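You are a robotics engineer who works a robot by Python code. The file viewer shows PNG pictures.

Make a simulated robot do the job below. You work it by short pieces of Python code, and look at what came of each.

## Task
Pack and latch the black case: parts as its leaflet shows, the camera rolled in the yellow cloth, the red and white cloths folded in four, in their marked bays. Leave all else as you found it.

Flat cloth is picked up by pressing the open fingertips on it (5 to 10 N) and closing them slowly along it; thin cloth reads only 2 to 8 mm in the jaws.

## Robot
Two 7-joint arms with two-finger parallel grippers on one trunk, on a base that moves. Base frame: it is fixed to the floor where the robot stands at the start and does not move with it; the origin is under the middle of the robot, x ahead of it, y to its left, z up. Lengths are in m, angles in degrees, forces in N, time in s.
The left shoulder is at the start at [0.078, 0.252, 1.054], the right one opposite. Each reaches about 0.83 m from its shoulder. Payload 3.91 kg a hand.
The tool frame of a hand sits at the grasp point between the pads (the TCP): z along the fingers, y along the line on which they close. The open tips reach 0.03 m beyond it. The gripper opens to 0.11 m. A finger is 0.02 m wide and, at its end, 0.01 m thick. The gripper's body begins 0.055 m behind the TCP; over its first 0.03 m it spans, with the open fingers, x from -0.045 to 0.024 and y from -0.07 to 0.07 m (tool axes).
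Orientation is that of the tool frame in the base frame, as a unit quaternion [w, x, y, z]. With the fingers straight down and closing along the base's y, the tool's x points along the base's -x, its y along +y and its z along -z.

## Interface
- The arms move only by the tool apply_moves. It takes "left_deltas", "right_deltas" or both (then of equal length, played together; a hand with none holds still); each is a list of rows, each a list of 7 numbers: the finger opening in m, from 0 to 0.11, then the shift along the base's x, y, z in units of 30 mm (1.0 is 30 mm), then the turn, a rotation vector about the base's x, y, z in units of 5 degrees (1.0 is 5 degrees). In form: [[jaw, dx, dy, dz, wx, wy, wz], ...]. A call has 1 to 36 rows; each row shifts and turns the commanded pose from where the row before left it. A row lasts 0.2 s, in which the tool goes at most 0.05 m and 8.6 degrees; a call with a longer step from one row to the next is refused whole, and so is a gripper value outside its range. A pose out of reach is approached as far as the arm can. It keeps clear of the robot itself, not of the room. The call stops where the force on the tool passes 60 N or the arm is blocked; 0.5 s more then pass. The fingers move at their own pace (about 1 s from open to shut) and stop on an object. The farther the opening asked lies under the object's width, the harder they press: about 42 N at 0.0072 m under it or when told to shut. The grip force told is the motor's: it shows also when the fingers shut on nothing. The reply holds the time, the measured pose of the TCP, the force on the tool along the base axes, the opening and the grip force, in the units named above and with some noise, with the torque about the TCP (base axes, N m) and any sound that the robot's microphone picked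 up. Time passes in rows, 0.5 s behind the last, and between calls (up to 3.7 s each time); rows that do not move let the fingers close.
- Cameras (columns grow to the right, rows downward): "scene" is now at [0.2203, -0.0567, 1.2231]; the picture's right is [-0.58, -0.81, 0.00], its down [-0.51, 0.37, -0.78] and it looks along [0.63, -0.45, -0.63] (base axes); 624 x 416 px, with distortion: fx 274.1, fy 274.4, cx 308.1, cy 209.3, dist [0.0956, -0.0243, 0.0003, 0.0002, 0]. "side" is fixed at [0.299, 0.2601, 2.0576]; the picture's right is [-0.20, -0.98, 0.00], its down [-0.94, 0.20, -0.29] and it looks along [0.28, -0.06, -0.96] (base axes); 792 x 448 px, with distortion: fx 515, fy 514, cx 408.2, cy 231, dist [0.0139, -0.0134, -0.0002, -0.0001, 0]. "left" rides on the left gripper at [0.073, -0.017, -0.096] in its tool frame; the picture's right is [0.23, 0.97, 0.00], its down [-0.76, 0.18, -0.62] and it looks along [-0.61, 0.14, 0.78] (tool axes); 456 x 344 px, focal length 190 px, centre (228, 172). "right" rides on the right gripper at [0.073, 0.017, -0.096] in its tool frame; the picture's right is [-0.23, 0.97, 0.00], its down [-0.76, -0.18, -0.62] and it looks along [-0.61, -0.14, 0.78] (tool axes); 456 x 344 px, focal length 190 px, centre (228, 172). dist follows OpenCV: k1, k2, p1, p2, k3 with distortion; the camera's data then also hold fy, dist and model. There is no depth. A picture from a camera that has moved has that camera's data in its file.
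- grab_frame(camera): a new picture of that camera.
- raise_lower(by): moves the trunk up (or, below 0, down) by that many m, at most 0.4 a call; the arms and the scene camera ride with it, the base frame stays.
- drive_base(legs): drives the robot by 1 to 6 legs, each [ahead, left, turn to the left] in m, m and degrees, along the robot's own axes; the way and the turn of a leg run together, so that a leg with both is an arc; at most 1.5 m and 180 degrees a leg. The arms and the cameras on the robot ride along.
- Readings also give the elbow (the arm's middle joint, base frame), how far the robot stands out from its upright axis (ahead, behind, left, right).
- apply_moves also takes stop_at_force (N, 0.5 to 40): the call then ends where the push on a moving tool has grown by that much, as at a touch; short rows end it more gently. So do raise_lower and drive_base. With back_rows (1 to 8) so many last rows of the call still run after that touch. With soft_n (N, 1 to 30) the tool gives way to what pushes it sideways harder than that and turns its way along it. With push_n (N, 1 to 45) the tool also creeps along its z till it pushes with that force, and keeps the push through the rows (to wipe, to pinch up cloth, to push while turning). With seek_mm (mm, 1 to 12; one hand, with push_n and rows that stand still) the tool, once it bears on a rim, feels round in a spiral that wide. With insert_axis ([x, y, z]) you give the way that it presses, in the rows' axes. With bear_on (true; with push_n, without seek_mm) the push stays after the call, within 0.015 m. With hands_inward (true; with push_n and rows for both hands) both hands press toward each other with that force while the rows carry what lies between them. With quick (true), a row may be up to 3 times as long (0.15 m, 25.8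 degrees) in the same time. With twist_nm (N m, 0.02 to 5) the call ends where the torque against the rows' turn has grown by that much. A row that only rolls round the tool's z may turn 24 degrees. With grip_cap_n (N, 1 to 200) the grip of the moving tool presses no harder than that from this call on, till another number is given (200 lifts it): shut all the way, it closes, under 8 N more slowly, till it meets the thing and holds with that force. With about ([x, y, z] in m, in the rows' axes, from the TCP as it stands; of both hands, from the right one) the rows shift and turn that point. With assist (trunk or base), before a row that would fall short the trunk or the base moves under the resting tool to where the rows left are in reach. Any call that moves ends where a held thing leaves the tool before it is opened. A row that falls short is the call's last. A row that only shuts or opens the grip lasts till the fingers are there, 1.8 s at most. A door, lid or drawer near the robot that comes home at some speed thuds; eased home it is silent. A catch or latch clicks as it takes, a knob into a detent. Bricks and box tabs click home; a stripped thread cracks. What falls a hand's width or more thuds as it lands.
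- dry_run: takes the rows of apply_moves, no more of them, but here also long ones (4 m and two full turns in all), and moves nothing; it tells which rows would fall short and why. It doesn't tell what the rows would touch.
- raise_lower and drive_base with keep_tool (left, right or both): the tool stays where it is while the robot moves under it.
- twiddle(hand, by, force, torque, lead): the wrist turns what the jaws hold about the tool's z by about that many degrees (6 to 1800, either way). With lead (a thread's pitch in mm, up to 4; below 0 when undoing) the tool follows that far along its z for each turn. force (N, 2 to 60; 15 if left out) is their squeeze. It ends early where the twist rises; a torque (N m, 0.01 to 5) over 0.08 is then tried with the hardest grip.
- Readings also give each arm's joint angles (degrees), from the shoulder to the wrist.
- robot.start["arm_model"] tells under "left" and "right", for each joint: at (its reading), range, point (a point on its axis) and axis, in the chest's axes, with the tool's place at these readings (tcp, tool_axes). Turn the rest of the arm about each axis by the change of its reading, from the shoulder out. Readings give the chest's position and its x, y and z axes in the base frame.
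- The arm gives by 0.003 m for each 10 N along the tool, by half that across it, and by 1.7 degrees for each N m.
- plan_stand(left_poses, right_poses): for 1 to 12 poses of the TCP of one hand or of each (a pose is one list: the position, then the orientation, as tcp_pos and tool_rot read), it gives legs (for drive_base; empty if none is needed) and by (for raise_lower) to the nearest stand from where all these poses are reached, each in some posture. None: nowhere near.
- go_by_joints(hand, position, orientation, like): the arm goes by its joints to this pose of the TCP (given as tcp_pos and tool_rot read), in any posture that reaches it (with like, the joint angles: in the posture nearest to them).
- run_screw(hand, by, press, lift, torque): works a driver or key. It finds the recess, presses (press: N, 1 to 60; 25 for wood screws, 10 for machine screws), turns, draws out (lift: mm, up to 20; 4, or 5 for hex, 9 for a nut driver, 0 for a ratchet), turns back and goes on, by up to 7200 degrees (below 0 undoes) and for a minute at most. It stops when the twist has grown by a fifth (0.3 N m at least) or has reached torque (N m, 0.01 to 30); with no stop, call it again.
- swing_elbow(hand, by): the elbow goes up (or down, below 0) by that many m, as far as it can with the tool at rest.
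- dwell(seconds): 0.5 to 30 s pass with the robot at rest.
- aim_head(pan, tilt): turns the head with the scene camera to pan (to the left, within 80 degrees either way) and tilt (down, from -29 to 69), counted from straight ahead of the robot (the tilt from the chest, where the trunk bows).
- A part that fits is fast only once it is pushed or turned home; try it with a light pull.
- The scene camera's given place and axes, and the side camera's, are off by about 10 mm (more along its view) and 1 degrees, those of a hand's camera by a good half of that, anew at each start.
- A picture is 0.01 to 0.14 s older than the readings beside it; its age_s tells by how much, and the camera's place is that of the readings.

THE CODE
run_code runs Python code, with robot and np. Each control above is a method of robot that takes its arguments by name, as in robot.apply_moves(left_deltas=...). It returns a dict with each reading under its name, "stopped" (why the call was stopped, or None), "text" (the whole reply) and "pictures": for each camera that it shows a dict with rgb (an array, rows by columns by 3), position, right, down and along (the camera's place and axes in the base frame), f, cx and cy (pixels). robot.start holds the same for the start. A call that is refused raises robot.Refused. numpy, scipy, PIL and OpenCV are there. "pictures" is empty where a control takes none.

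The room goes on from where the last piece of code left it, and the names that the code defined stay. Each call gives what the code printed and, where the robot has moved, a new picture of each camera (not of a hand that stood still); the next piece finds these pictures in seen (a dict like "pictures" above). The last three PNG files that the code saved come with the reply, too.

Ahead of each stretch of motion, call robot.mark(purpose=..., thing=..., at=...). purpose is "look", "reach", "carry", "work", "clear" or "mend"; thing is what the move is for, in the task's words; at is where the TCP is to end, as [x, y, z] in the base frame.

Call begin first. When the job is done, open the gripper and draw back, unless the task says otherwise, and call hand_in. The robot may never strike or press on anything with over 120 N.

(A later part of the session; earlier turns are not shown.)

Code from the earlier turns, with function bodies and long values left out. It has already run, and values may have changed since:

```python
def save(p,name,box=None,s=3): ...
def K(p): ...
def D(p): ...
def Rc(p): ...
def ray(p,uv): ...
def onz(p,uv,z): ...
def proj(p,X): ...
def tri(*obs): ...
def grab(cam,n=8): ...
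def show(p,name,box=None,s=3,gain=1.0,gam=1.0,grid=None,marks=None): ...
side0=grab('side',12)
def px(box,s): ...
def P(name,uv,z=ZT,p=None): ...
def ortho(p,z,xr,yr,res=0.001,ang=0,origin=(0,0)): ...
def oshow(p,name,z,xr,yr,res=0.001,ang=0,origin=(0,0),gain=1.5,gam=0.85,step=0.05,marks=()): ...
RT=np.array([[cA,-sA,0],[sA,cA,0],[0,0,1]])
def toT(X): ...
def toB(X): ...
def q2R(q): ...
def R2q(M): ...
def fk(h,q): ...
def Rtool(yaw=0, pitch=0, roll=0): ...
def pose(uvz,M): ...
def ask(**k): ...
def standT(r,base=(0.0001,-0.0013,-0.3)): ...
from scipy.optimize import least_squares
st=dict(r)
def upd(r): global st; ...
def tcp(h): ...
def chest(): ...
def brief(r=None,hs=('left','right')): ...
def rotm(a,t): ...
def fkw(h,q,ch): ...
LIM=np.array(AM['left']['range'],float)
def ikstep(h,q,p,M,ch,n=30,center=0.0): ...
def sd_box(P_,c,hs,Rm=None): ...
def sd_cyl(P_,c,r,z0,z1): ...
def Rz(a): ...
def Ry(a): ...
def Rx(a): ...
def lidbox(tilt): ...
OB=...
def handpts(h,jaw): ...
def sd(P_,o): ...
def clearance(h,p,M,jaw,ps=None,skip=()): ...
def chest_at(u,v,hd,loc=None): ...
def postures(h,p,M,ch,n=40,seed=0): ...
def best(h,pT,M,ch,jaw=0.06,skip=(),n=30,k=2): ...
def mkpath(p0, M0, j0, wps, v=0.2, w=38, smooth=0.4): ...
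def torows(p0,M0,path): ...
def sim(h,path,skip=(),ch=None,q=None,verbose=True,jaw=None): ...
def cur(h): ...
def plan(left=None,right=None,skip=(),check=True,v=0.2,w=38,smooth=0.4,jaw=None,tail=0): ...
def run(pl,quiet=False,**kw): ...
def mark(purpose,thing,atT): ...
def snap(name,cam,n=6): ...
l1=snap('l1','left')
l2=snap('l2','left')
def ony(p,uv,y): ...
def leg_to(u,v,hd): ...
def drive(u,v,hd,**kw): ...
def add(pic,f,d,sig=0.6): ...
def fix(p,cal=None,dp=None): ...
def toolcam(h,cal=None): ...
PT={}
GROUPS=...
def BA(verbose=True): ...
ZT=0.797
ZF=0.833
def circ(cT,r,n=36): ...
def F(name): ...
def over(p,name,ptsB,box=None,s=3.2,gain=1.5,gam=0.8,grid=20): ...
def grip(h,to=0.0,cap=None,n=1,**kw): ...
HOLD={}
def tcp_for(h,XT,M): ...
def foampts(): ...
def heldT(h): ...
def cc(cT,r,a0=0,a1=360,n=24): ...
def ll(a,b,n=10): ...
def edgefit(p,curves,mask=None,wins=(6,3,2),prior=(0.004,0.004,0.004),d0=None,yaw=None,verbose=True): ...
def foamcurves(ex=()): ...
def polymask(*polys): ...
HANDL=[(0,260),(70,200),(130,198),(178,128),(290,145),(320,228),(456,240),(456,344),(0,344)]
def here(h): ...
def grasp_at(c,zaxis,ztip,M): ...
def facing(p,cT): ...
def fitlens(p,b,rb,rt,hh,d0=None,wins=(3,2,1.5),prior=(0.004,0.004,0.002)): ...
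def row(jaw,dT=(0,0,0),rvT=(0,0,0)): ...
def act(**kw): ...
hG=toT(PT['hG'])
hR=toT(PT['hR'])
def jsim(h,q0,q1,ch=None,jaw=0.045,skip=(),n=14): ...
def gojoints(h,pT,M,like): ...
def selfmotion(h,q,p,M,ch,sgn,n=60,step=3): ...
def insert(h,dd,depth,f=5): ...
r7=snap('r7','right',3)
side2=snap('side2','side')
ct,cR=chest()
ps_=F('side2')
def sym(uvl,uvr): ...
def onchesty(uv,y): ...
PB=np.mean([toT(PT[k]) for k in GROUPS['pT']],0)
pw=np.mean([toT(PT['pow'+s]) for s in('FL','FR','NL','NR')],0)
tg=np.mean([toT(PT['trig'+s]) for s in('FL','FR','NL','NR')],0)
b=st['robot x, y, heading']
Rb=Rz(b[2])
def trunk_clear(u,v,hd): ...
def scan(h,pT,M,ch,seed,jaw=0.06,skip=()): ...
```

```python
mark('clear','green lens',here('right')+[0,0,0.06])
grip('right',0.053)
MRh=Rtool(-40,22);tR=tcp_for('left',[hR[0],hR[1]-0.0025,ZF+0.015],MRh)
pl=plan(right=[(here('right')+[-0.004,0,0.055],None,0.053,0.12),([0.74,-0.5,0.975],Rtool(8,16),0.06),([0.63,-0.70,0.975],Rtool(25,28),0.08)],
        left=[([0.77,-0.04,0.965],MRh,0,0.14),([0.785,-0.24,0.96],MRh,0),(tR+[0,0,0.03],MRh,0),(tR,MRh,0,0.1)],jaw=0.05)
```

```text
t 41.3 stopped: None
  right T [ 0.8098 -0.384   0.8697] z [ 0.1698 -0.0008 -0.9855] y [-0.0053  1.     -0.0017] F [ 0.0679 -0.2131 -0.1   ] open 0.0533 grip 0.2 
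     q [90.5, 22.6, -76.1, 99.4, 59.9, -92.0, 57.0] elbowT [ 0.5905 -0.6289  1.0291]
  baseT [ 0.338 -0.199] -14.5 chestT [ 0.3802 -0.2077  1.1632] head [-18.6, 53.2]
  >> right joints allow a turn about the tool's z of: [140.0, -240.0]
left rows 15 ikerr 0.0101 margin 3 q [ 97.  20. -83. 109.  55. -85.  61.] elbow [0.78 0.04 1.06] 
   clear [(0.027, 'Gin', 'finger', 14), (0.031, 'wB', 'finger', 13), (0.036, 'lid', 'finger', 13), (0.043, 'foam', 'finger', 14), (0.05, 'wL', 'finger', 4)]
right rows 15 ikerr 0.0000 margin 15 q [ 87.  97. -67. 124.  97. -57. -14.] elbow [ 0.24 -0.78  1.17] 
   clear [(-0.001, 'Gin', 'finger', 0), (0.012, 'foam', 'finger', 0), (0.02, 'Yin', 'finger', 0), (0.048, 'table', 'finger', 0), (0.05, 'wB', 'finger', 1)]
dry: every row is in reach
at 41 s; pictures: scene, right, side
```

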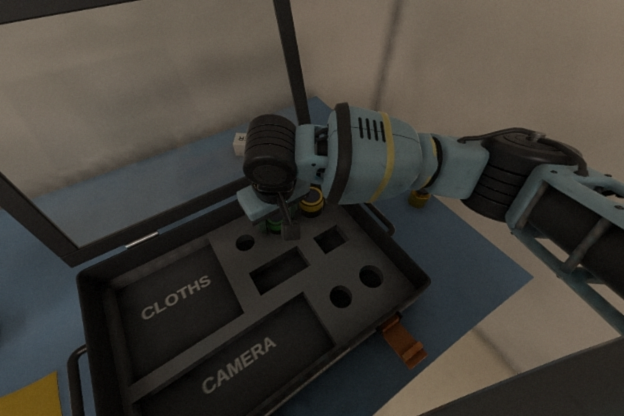

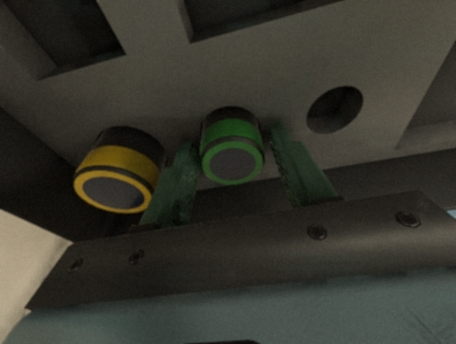

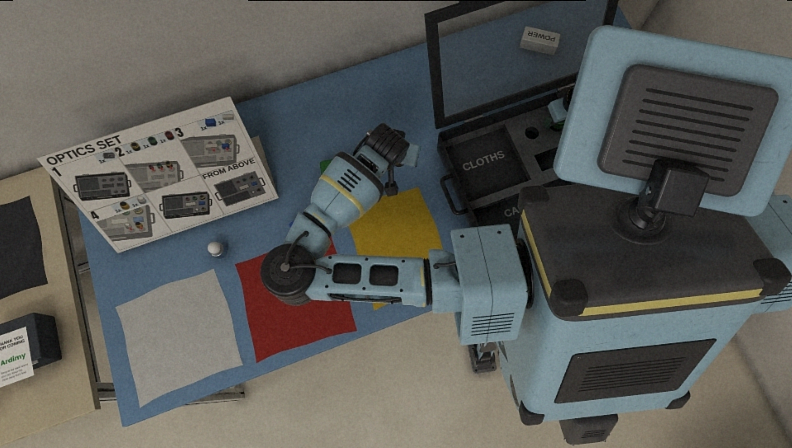

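```python
pl=plan(right=[(here('right')+[-0.002,0,0.055],None,0.053,0.12),([0.75,-0.5,0.975],Rtool(8,16),0.06),([0.66,-0.68,0.975],Rtool(25,28),0.08)],
        left=[([0.80,-0.04,0.962],Rtool(-36,22),0,0.14),([0.79,-0.24,0.958],MRh,0),(tR+[0,0,0.03],MRh,0),(tR,MRh,0,0.1)],jaw=0.05)
mark('carry','red lens',tR-[0,0,0.036])
r=run(pl)
l10=snap('l10','left');p=F('l10');Lb=heldT('left')
d,qa=edgefit(p,foamcurves(('hY','hG')),polymask(HANDL,[(203,140),(209,112),(218,102),(232,100),(246,105),(255,118),(256,150)]),wins=(6,3,2))
e,qb=fitlens(p,Lb,0.0162,0.015,0.047,wins=(2,1.5))
over(p,'a.png',np.vstack([qa,qb]),(40,0,400,240),4,gain=2.2)
print('hole-lens',(hR+d[:3])-(Lb+e[:3]))
```

```text
left rows 14 ikerr 0.0000 margin 6 q [ 98.  21. -84. 109.  56. -84.  61.] elbow [0.78 0.04 1.06] 
   clear [(0.027, 'Gin', 'finger', 13), (0.031, 'wB', 'finger', 12), (0.036, 'lid', 'finger', 12), (0.043, 'foam', 'finger', 13), (0.047, 'wL', 'finger', 5)]
right rows 14 ikerr 0.0000 margin 17 q [ 88.  90. -65. 123.  92. -60.  -8.] elbow [ 0.28 -0.79  1.15] 
   clear [(-0.001, 'Gin', 'finger', 0), (0.012, 'foam', 'finger', 0), (0.02, 'Yin', 'finger', 0), (0.048, 'table', 'finger', 0), (0.05, 'wB', 'finger', 1)]
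dry: every row is in reach
t 44.6 stopped: None
  left T [ 0.8068 -0.3135  0.9069] z [ 0.2859 -0.2444 -0.9266] y [ 0.6434  0.7656 -0.0034] F [ 0.  0. -1.] open 0.033 grip 20.0 
     q [96.3, 20.5, -81.7, 108.7, 54.6, -85.7, 60.2] elbowT [0.7804 0.0388 1.0551]
  right T [ 0.6598 -0.6805  0.9751] z [ 0.4259  0.1956 -0.8834] y [-0.4155  0.9096  0.0012] F [-0.1607 -0.3797  0.    ] open 0.0794 grip 0.1 
     q [79.6, 90.0, -56.7, 123.0, 92.3, -60.4, -7.3] elbowT [ 0.2778 -0.7855  1.153 ]
  baseT [ 0.3379 -0.1991] -14.5 chestT [ 0.3802 -0.2078  1.1627] head [-18.6, 53.2]
  >> left joints allow a turn about the tool's z of: [250.0, -160.0]
  >> right joints allow a turn about the tool's z of: [180.0, -160.0]
edgefit d(mm) [-0.5 -1.6  2.3] yaw 0.0 n 67 med err 0.27 sd [ 0.1  0.3  0.3 10. ]
edgefit d(mm) [-0.2  0.5  0.1] yaw 0.0 n 53 med err 0.19 sd [ 0.3  0.2  0.3 10. ]
hole-lens [-0.0003  0.0005 -0.0131]
at 45 s; pictures: scene, right, left, side, a.png
```

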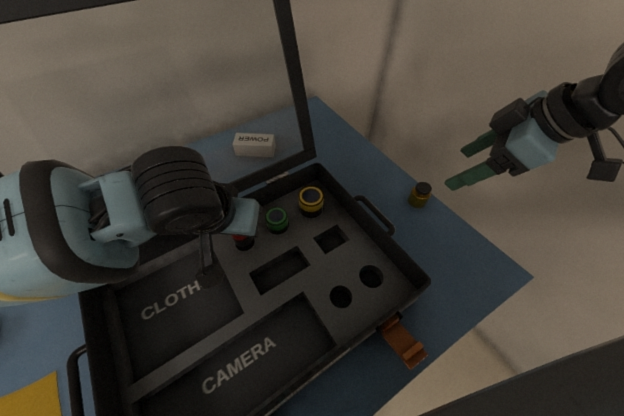

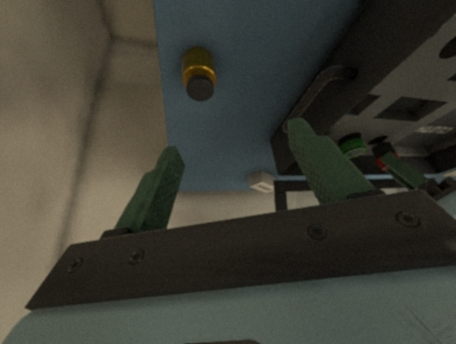

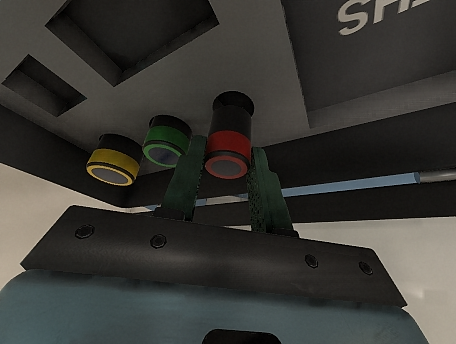

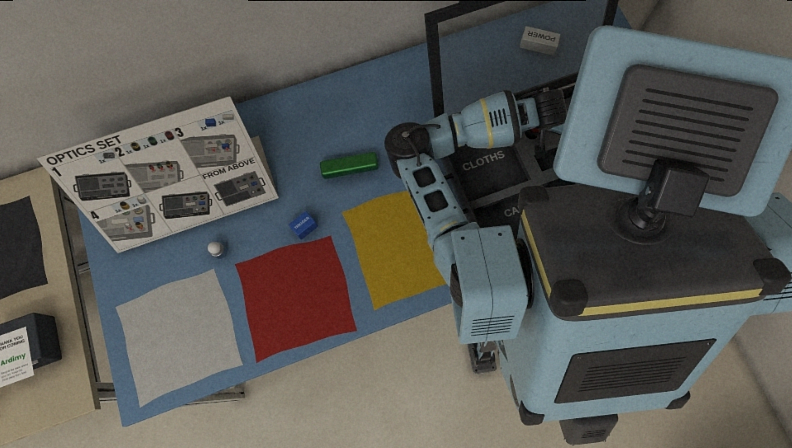

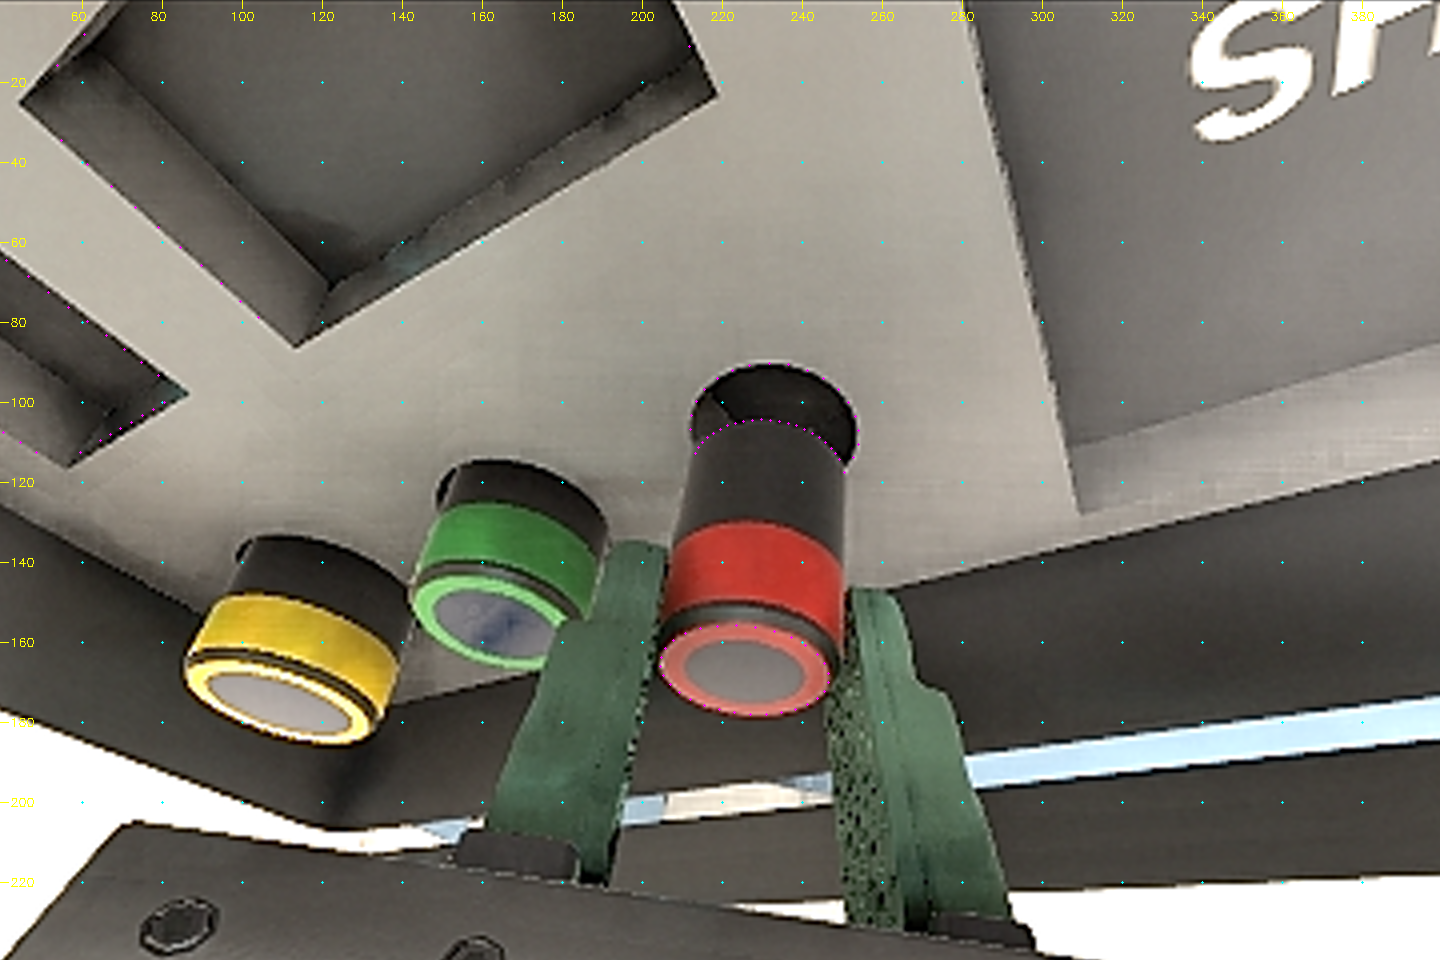

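```python
r=insert('left',(0,0.0005),0.042)
l11=snap('l11','left',3);show(l11,'a.png',(100,40,360,260),4,gain=2.2,gam=0.8)
show(l2,'b.png',(335,105,410,170),14,gain=2,gam=0.8,grid=5)
show(side0,'c.png',(280,200,330,248),20,gain=2,gam=0.8,grid=5)
```

```text
t 47.0 stopped: stopped in row 10 (left hand): the force on the tool changed by as much as was asked; the commanded pose now lies on the row's line, as far along as the tool got
  left T [ 0.807  -0.313   0.8717] z [ 0.2859 -0.2444 -0.9266] y [ 0.6434  0.7656 -0.0034] F [-0.1512  0.3273  0.2   ] open 0.033 grip 19.7 
     q [92.8, 20.6, -83.7, 106.9, 50.7, -82.7, 59.6] elbowT [0.774  0.0418 1.0351]
  baseT [ 0.3379 -0.1991] -14.5 chestT [ 0.3801 -0.2077  1.1627] head [-18.6, 53.2]
  >> left joints allow a turn about the tool's z of: [270.0, -160.0]
  >> stopped in row 10 (left hand): the force on the tool changed by as much as was asked; the commanded pose now lies on the row's line, as far along as the tool got
went down 0.03487848820114847
at 47 s; pictures: scene, left, side, a.png, b.png, c.png
```

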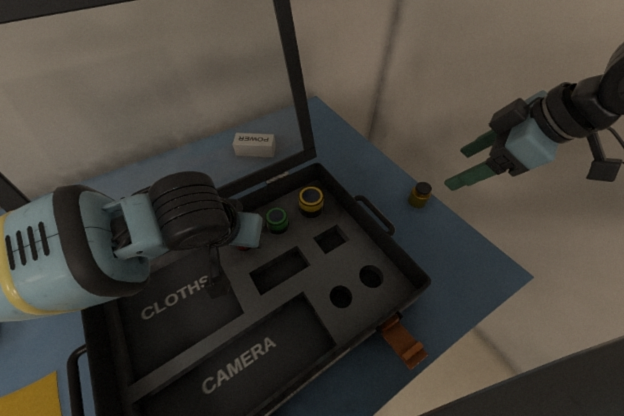

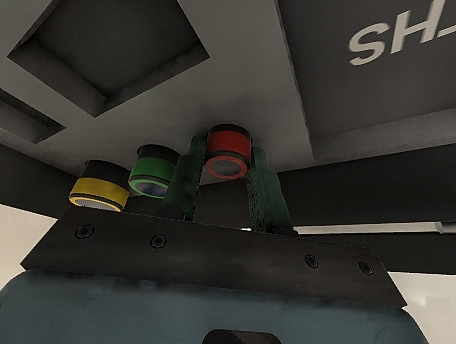

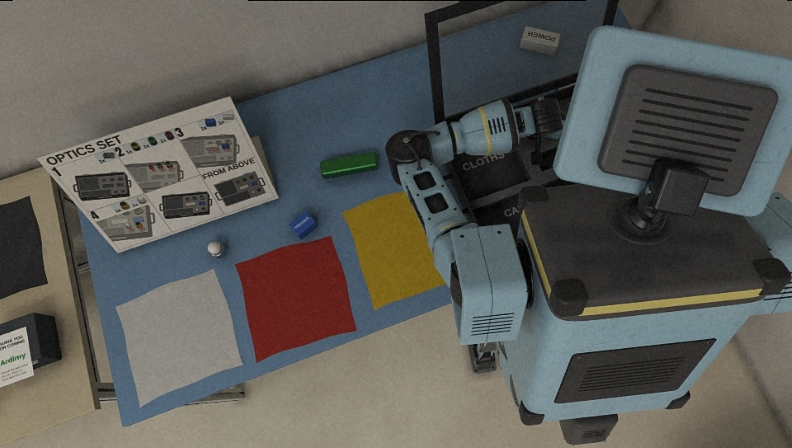

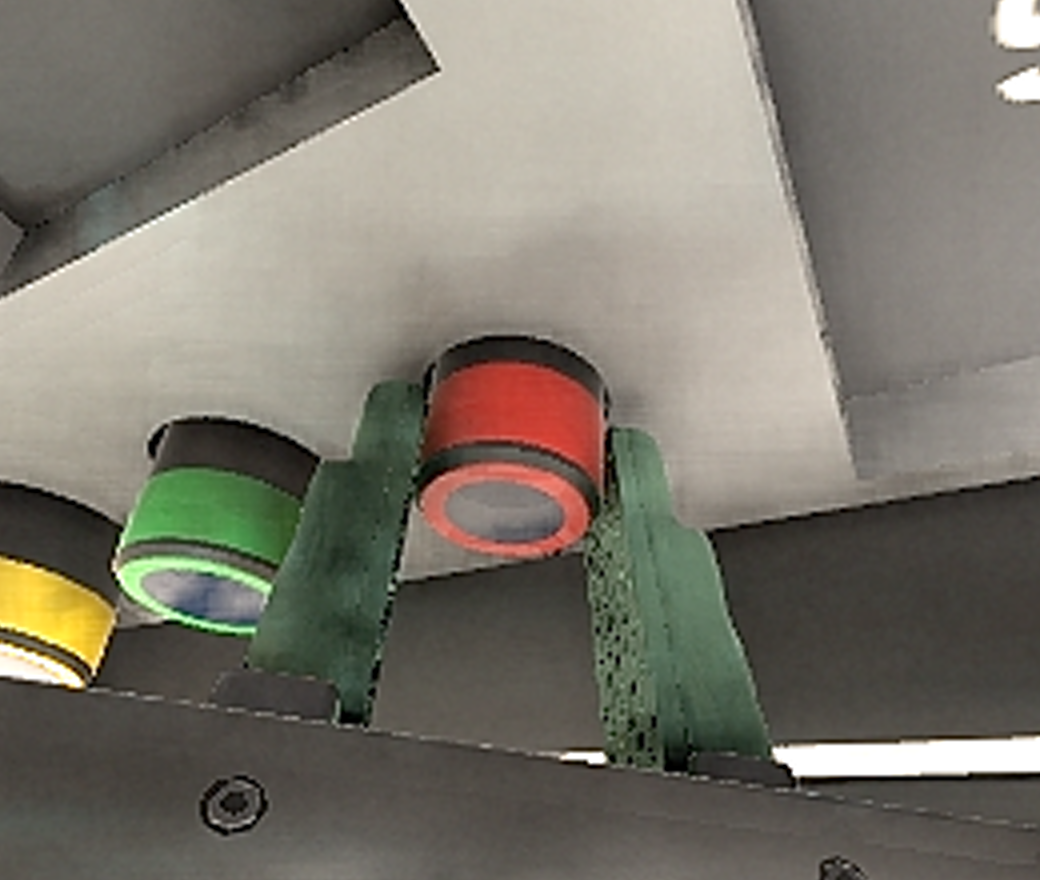

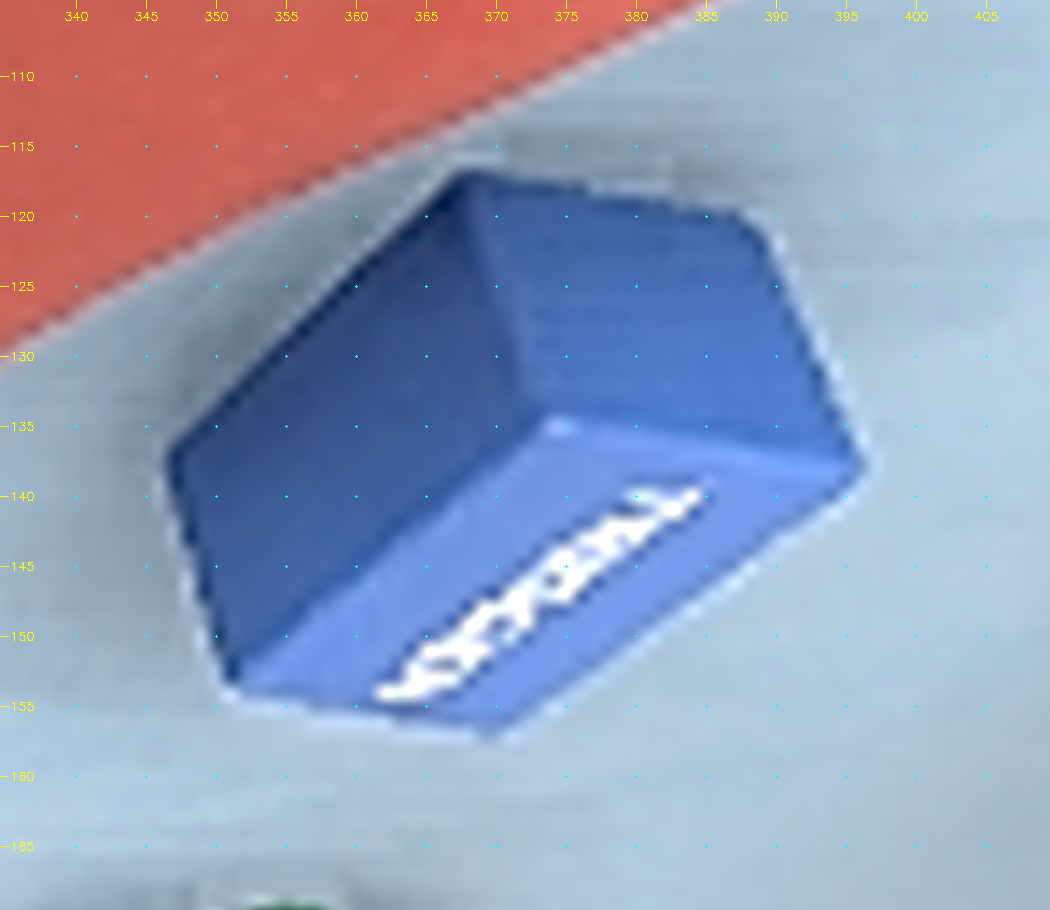

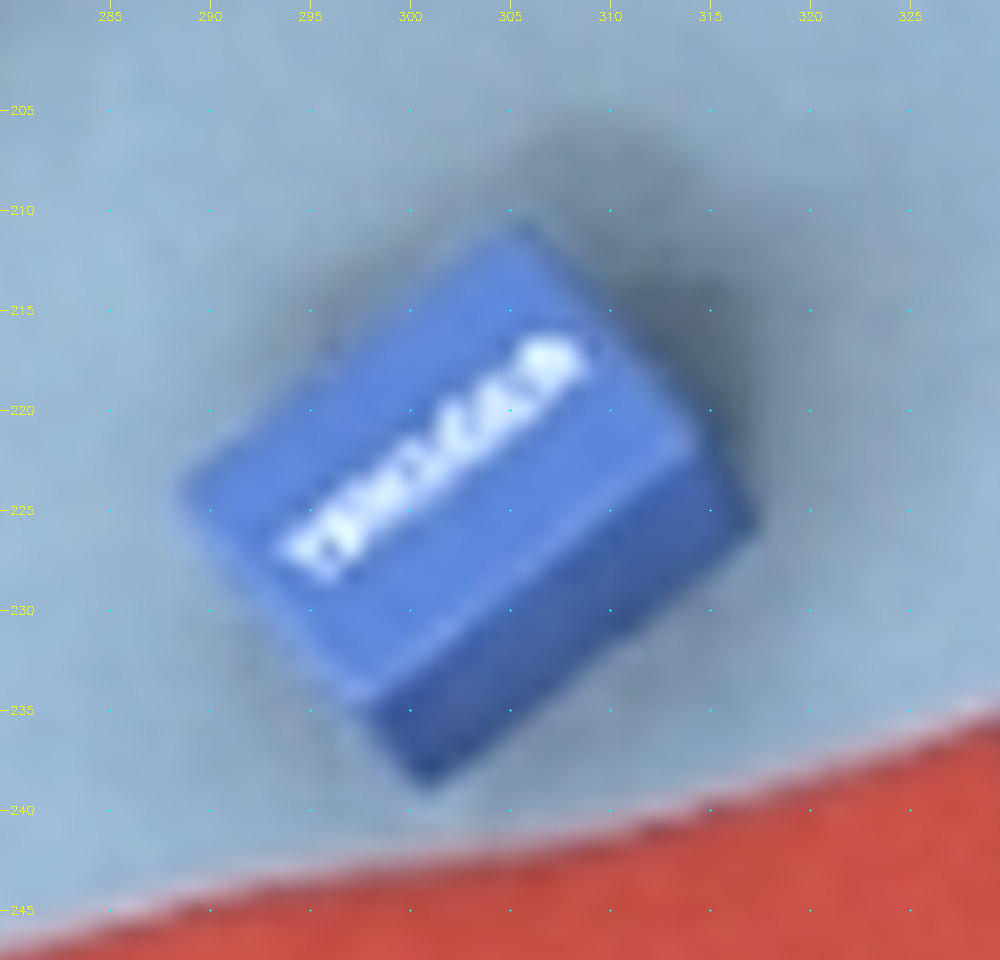

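```python
def boxc(x):
    u,v,a,l,w,h=x[:6];z0=x[6] if len(x)>6 else ZT;Rr=Rz(a);o={}
    for nm,sx,sy in(('FL',1,1),('FR',1,-1),('NL',-1,1),('NR',-1,-1)):
        for t,z in(('b',z0),('t',z0+h)):o[t+nm]=toB(np.array([u,v,z])+Rr@[sx*w/2,sy*l/2,0])
    return o
def fitbox(obs,x0):
    def f(x):
        c=boxc(x);return np.concatenate([proj(p,c[k])[0]-np.array(fn(*v)) for p,fn,dct in obs for k,v in dct.items()])
    s=least_squares(f,x0,x_scale=[0.001,0.001,1,0.001,0.001,0.001]);print(s.x,'rms',np.sqrt(np.mean(s.fun**2)).round(2));return s.x
TB=fitbox([(F('l2'),px((335,105),14),dict(bNL=(465,168),bNR=(160,455),bFL=(760,215),tNL=(540,430),tNR=(228,692),tFL=(872,468),tFR=(497,745))),
           (F('side0'),px((280,200),20),dict(tFR=(522,215),tFL=(172,488),tNL=(355,712),tNR=(700,445),bNL=(428,795),bNR=(765,530)))],[0.79,0.322,21,0.054,0.038,0.038])
OB['trig']=('b',[TB[0],TB[1],ZT+TB[5]/2],[TB[4]/2,TB[3]/2,TB[5]/2],Rz(TB[2]))
OB['Rin']=('c',hR[:2],0.017,0.81,0.858)
mark('clear','red lens',here('left')+[0,0,0.06])
grip('left',0.044)
MT=Rtool(TB[2]-90,15);gT,zT=grasp_at(TB,0.829,0.8265,MT);print(gT)
pl=plan(left=[(here('left')+[-0.003,0.002,0.05],None,0.044,0.12),([0.80,-0.2,0.955],None,0.05),([0.81,0.0,0.955],Rtool(-45,20),0.06),([0.80,0.24,0.945],MT,0.065),(gT-0.05*zT,MT,0.065),(gT,MT,0.065,0.1)],skip=('trig','Rin'))
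```

```text
[ 0.7905  0.3209 20.519   0.054   0.0382  0.0403] rms 0.35
t 47.6 stopped: None
  left T [ 0.807  -0.3129  0.8717] z [ 0.2859 -0.2444 -0.9266] y [ 0.6434  0.7656 -0.0034] F [-0.1666  0.2285 -0.2   ] open 0.0438 grip 0.0 
     q [92.8, 20.6, -83.7, 107.0, 50.7, -82.7, 59.6] elbowT [0.774  0.0418 1.0351]
  baseT [ 0.338  -0.1991] -14.5 chestT [ 0.3803 -0.2078  1.1627] head [-18.6, 53.2]
  >> left joints allow a turn about the tool's z of: [270.0, -160.0]
[0.788  0.3275 0.8555]
left rows 24 ikerr 0.0000 margin 9 q [ 89. 105. -92.  95. 111. -57. -74.] elbow [0.5  0.36 1.18] 
   clear [(0.014, 'foam', 'finger', 0), (0.023, 'Gin', 'finger', 0), (0.028, 'table', 'finger', 23), (0.031, 'lid', 'hand', 0), (0.033, 'leaf', 'hand', 20)]
dry: every row is in reach
at 48 s; pictures: scene, left, side
```

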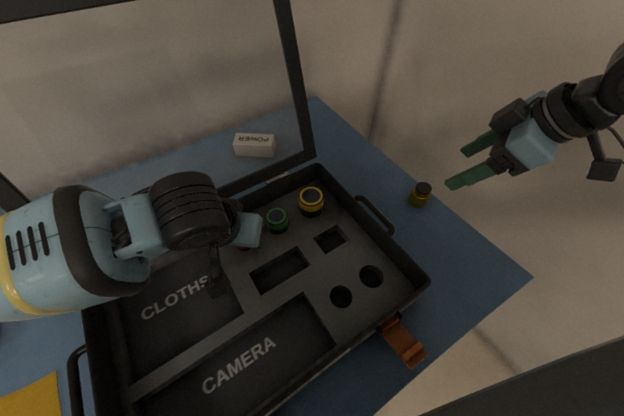

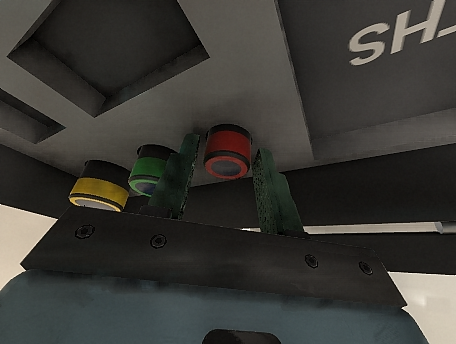

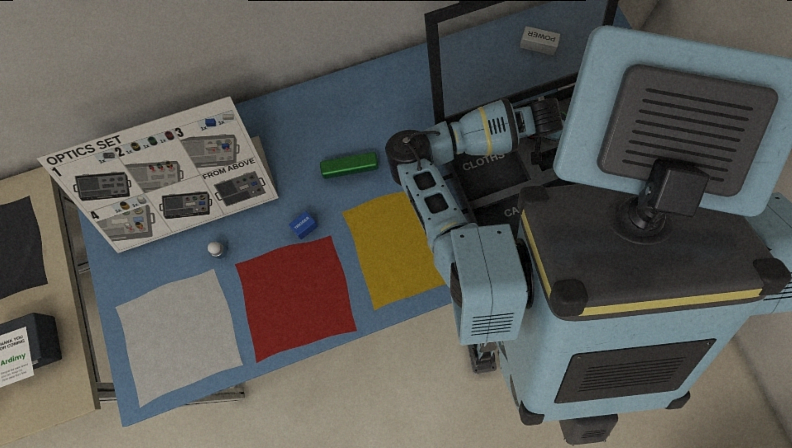

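```python
mark('reach','TRIGGER box',gT)
r=run(pl)
l12=snap('l12','left');p=F('l12')
def boxcurves(x,p,top=True,bottom=True,vert=True):
    c=boxc(x);cam=np.array(p['position']);ctr=np.mean(list(c.values()),0);L_=[];ring=['FL','FR','NR','NL'];vis=[]
    for i in range(4):
        a,b=ring[i],ring[(i+1)%4];m=(c['b'+a]+c['b'+b])/2;n=(m-ctr)*[1,1,0];vis.append((cam-m)@n>0)
        if top:L_.append(ll(c['t'+a],c['t'+b],12))
        if vis[-1] and bottom:L_.append(ll(c['b'+a],c['b'+b],12))
    for i in range(4):
        if vert and (vis[i]!=vis[i-1]):L_.append(ll(c['b'+ring[i]],c['t'+ring[i]],10))
    return L_
eT,q=edgefit(p,boxcurves(TB,p),wins=(4,3,2),yaw=toB([TB[0],TB[1],ZT]),prior=(0.004,0.004,0.002));over(p,'a.png',q,(150,60,310,210),7,gain=2,grid=10)
pp,M=tcp('left');print(M.T@(toB(np.array([TB[0],TB[1],0.83])+eT[:3])-pp))
```

```text
t 52.7 stopped: None
  left T [0.7877 0.3287 0.855 ] z [ 0.0854 -0.2436 -0.9661] y [ 0.9368  0.3499 -0.0054] F [ 0.1297  0.1821 -0.2   ] open 0.065 grip 0.2 
     q [85.8, 104.8, -89.5, 95.0, 112.0, -56.8, -74.4] elbowT [0.4979 0.3622 1.1819]
  baseT [ 0.3379 -0.1991] -14.5 chestT [ 0.3803 -0.2077  1.1628] head [-18.6, 53.2]
  >> left joints allow a turn about the tool's z of: [100.0, -250.0]
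edgefit d(mm) [1.6 0.8 0.2] yaw -0.3 n 80 med err 0.26 sd [0.2 0.2 0.3 0.3]
[-0.0015  0.0017  0.026 ]
at 53 s; pictures: scene, left, side, a.png
```

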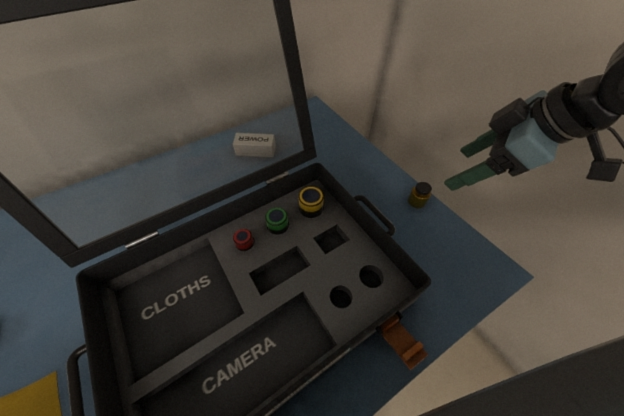

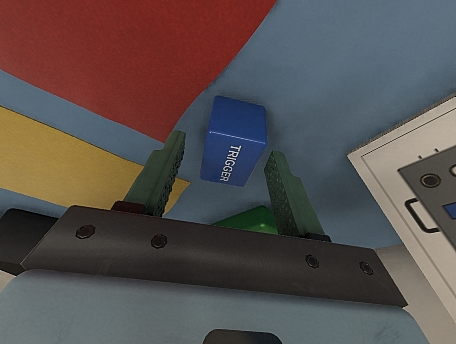

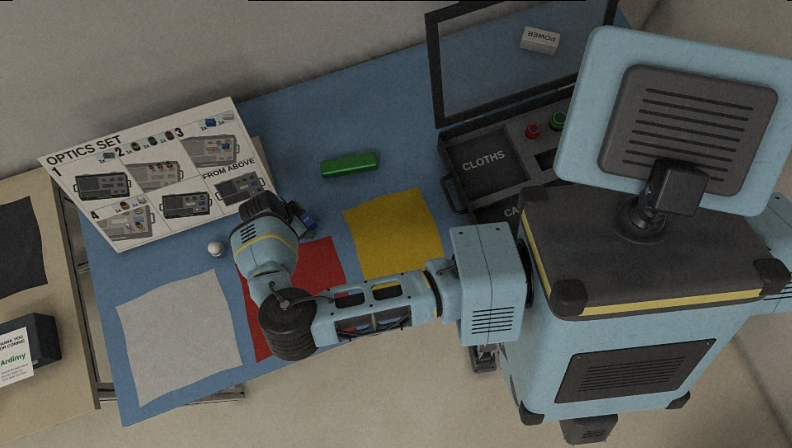

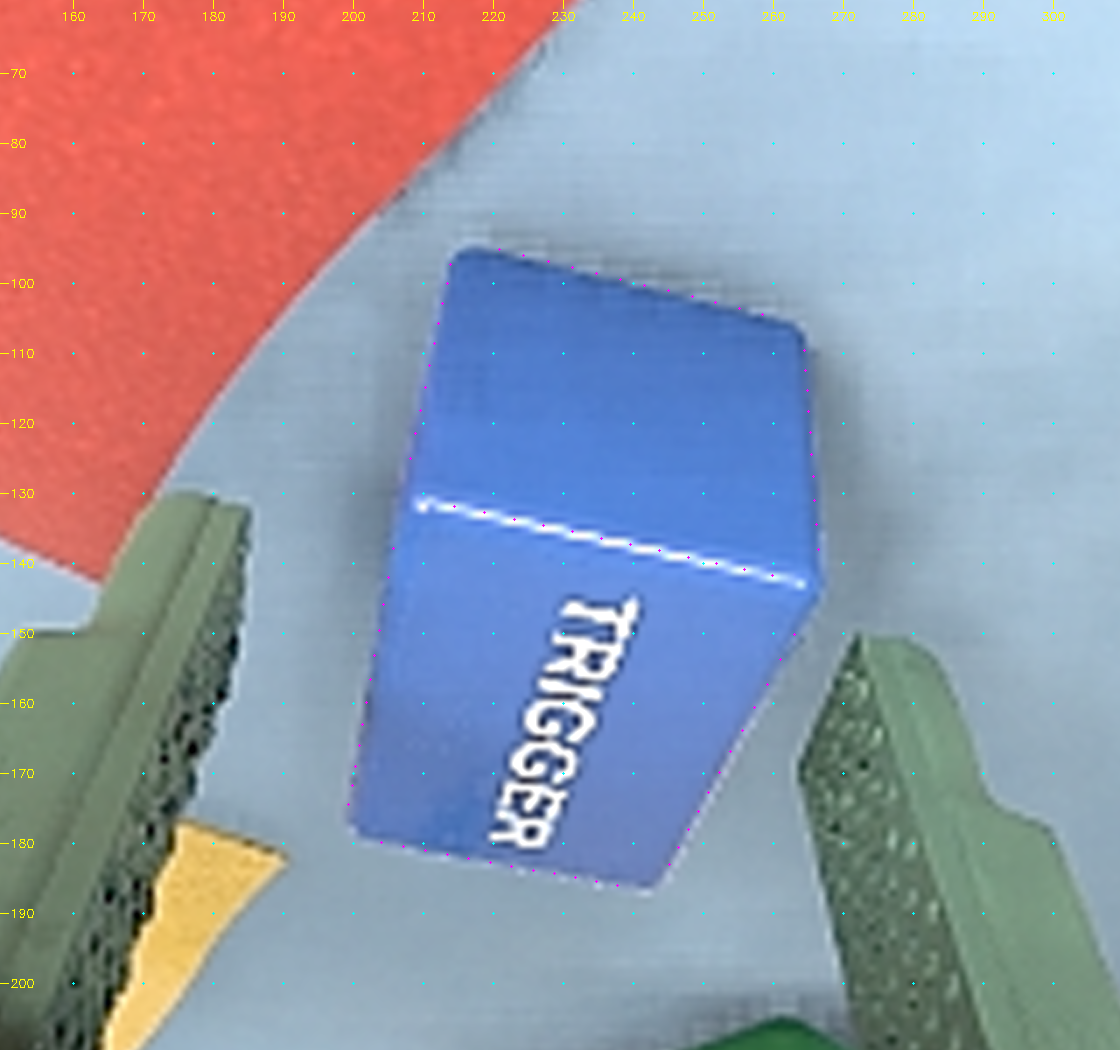

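```python
r=act(left_deltas=[row(0.06,(0.0016,0.0003,0)),row(0)],grip_cap_n=25)
l13=snap('l13','left');p=F('l13')
eT,q=edgefit(p,boxcurves(TB,p),wins=(3,2),d0=eT,yaw=toB([TB[0],TB[1],ZT]),prior=(0.004,0.004,0.002))
pp,M=tcp('left');HOLD['left']=M.T@(toB(np.array([TB[0],TB[1],ZT])+eT[:3])-pp);print(HOLD['left'])
OB.pop('trig')
MTh=Rtool(-90,15);tT=tcp_for('left',[tg[0],tg[1]-0.002,ZF+0.016],MTh);print(tT)
pl=plan(left=[(here('left')+[0,0,0.06],None,0,0.15),([0.80,0.2,0.96],None,0),([0.79,0.0,0.965],Rtool(-70,15),0),([0.755,-0.2,0.965],Rtool(-80,15),0),(tT+[0,0.02,0.04],MTh,0),(tT,MTh,0,0.1)],jaw=0.04)
```

```text
t 54.0 stopped: None
  left T [0.7899 0.3285 0.8551] z [ 0.0854 -0.2436 -0.9661] y [ 0.9368  0.3499 -0.0054] F [ 0.0309  0.1976 -0.1   ] open 0.0395 grip 15.3 
     q [85.7, 104.5, -89.3, 94.6, 112.0, -57.0, -74.3] elbowT [0.4999 0.362  1.1812]
  baseT [ 0.3379 -0.1991] -14.5 chestT [ 0.3803 -0.2078  1.1628] head [-18.6, 53.2]
  >> left joints allow a turn about the tool's z of: [100.0, -250.0]
edgefit d(mm) [1.4 1.  0.5] yaw -0.7 n 79 med err 0.39 sd [0.2 0.3 0.3 0.4]
[ 0.0082 -0.0002  0.0574]
[ 0.729  -0.4566  0.9066]
left rows 26 ikerr 0.0000 margin 10 q [100.  -4. -84.  84.  72. -80.  11.] elbow [ 0.76 -0.1   1.07] 
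   clear [(0.03, 'leaf', 'hand', 0), (0.031, 'Yin', 'finger', 25), (0.034, 'table', 'finger', 0), (0.043, 'foam', 'finger', 25), (0.051, 'wL', 'finger', 12)]
dry: every row is in reach
at 54 s; pictures: scene, left, side
```

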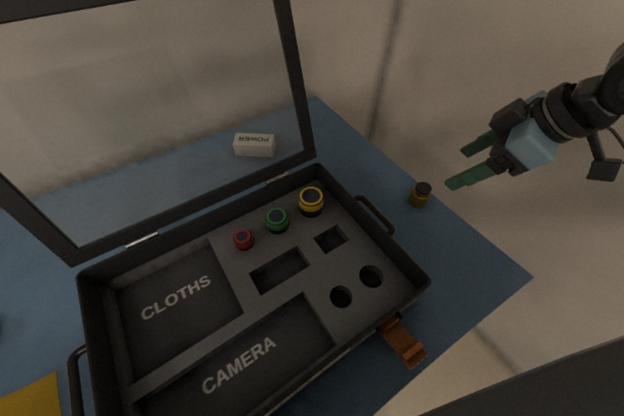

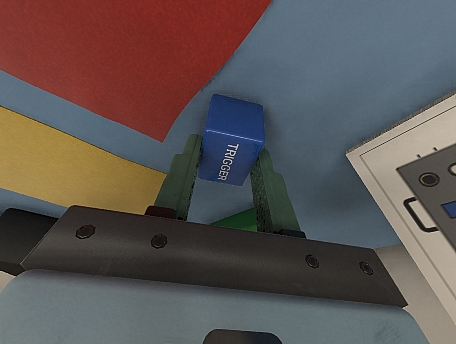

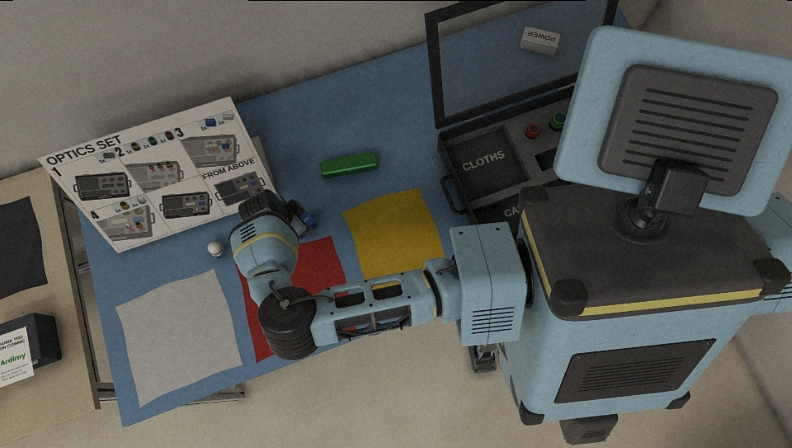

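```python
mark('carry','TRIGGER box',tT-[0,0,0.037])
r=run(pl)
l14=snap('l14','left');p=F('l14');Lb=heldT('left')
d,qa=edgefit(p,foamcurves(('hY','hG','hR')),polymask(HANDL,[(198,140),(210,90),(268,102),(270,150)]),wins=(6,3,2),yaw=toB(tg))
xb=[Lb[0],Lb[1],0,0.0545,0.0392,0.0403,Lb[2]]
e,qb=edgefit(p,boxcurves(xb,p),wins=(2,1.5),yaw=toB(Lb))
over(p,'a.png',np.vstack([qa,qb]),(40,0,400,240),4,gain=2.2)
print('slot-box',(tg+d[:3])-(Lb+e[:3]),'yaw',(d[3]-e[3])*1000)
```

```text
t 59.5 stopped: None
  left T [ 0.7286 -0.4568  0.9064] z [ 0.0029 -0.266  -0.964 ] y [ 1.     -0.002   0.0035] F [ 0.1607  0.3797 -0.7   ] open 0.0392 grip 24.5 
     q [98.5, -3.8, -82.5, 84.0, 69.6, -81.4, 10.4] elbowT [ 0.7555 -0.1     1.063 ]
  baseT [ 0.3379 -0.1991] -14.5 chestT [ 0.3803 -0.2079  1.1627] head [-18.6, 53.2]
  >> left joints allow a turn about the tool's z of: [180.0, -180.0]
edgefit d(mm) [-1.8 -1.8  1.8] yaw 0.4 n 62 med err 0.23 sd [0.3 0.3 0.4 0.1]
edgefit d(mm) [-0.4 -0.3  0.2] yaw -0.2 n 61 med err 0.20 sd [0.1 0.2 0.3 0.3]
slot-box [-0.0011  0.0011 -0.014 ] yaw 0.5769976634376901
at 60 s; pictures: scene, left, side, a.png
```

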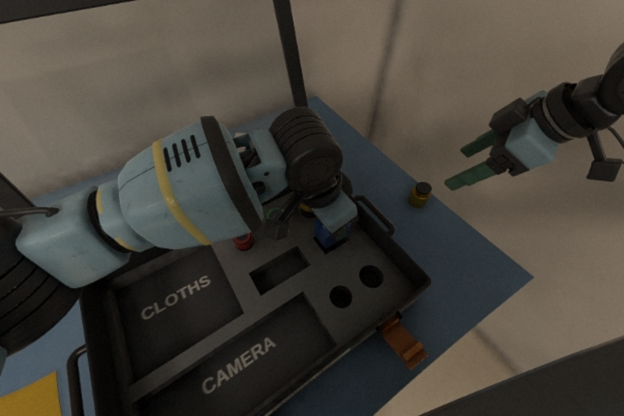

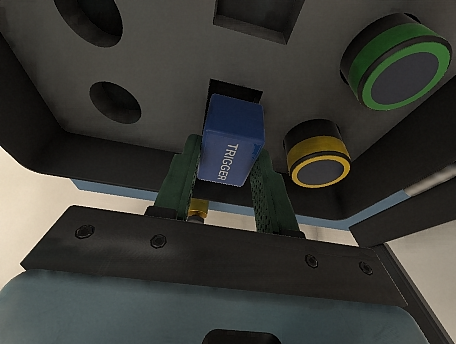

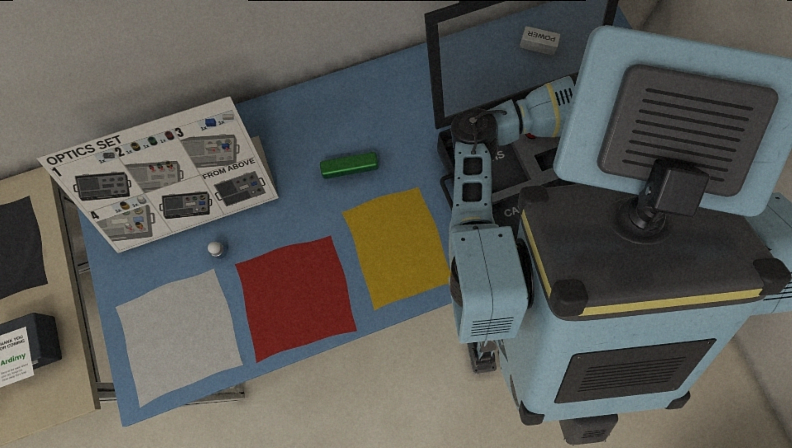

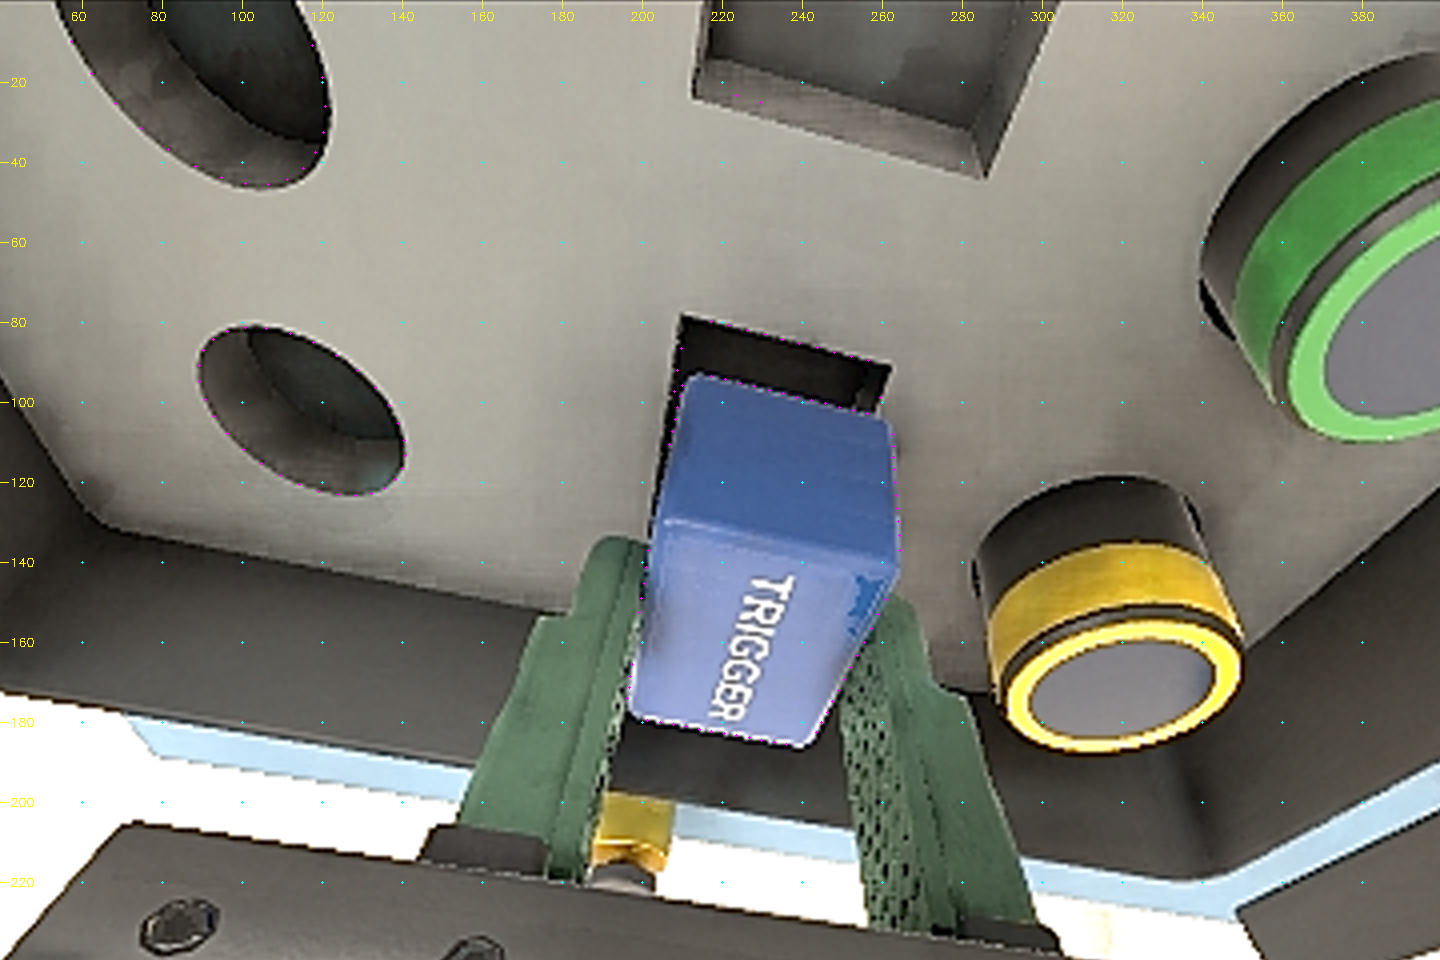

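```python
r=insert('left',(-0.0013,0.0006),0.043)
l15=snap('l15','left',3);show(l15,'a.png',(100,40,360,260),4,gain=2.2,gam=0.8)
W=toT(PT['Wtop']);print(W)
show(side0,'b.png',(195,228,240,272),20,gain=1.5,gam=0.9,grid=5)
show(l1,'c.png',(385,185,425,220),22,gain=1.3,gam=0.9,grid=5)
```

```text
t 62.0 stopped: stopped in row 10 (left hand): the force on the tool changed by as much as was asked; the commanded pose now lies on the row's line, as far along as the tool got
  left T [ 0.7274 -0.456   0.8707] z [ 0.0014 -0.2672 -0.9636] y [ 1.     -0.0022  0.002 ] F [-0.5773  0.1916  0.3   ] open 0.0392 grip 23.7 
     q [95.6, -3.7, -85.4, 82.5, 67.3, -77.8, 9.6] elbowT [ 0.7507 -0.0983  1.0483]
  baseT [ 0.3379 -0.1991] -14.5 chestT [ 0.3798 -0.2078  1.1635] head [-18.6, 53.2]
  >> left joints allow a turn about the tool's z of: [180.0, -180.0]
  >> stopped in row 10 (left hand): the force on the tool changed by as much as was asked; the commanded pose now lies on the row's line, as far along as the tool got
went down 0.03587664269383528
[0.8032 0.5392 0.8435]
at 62 s; pictures: scene, left, side, a.png, b.png, c.png
```

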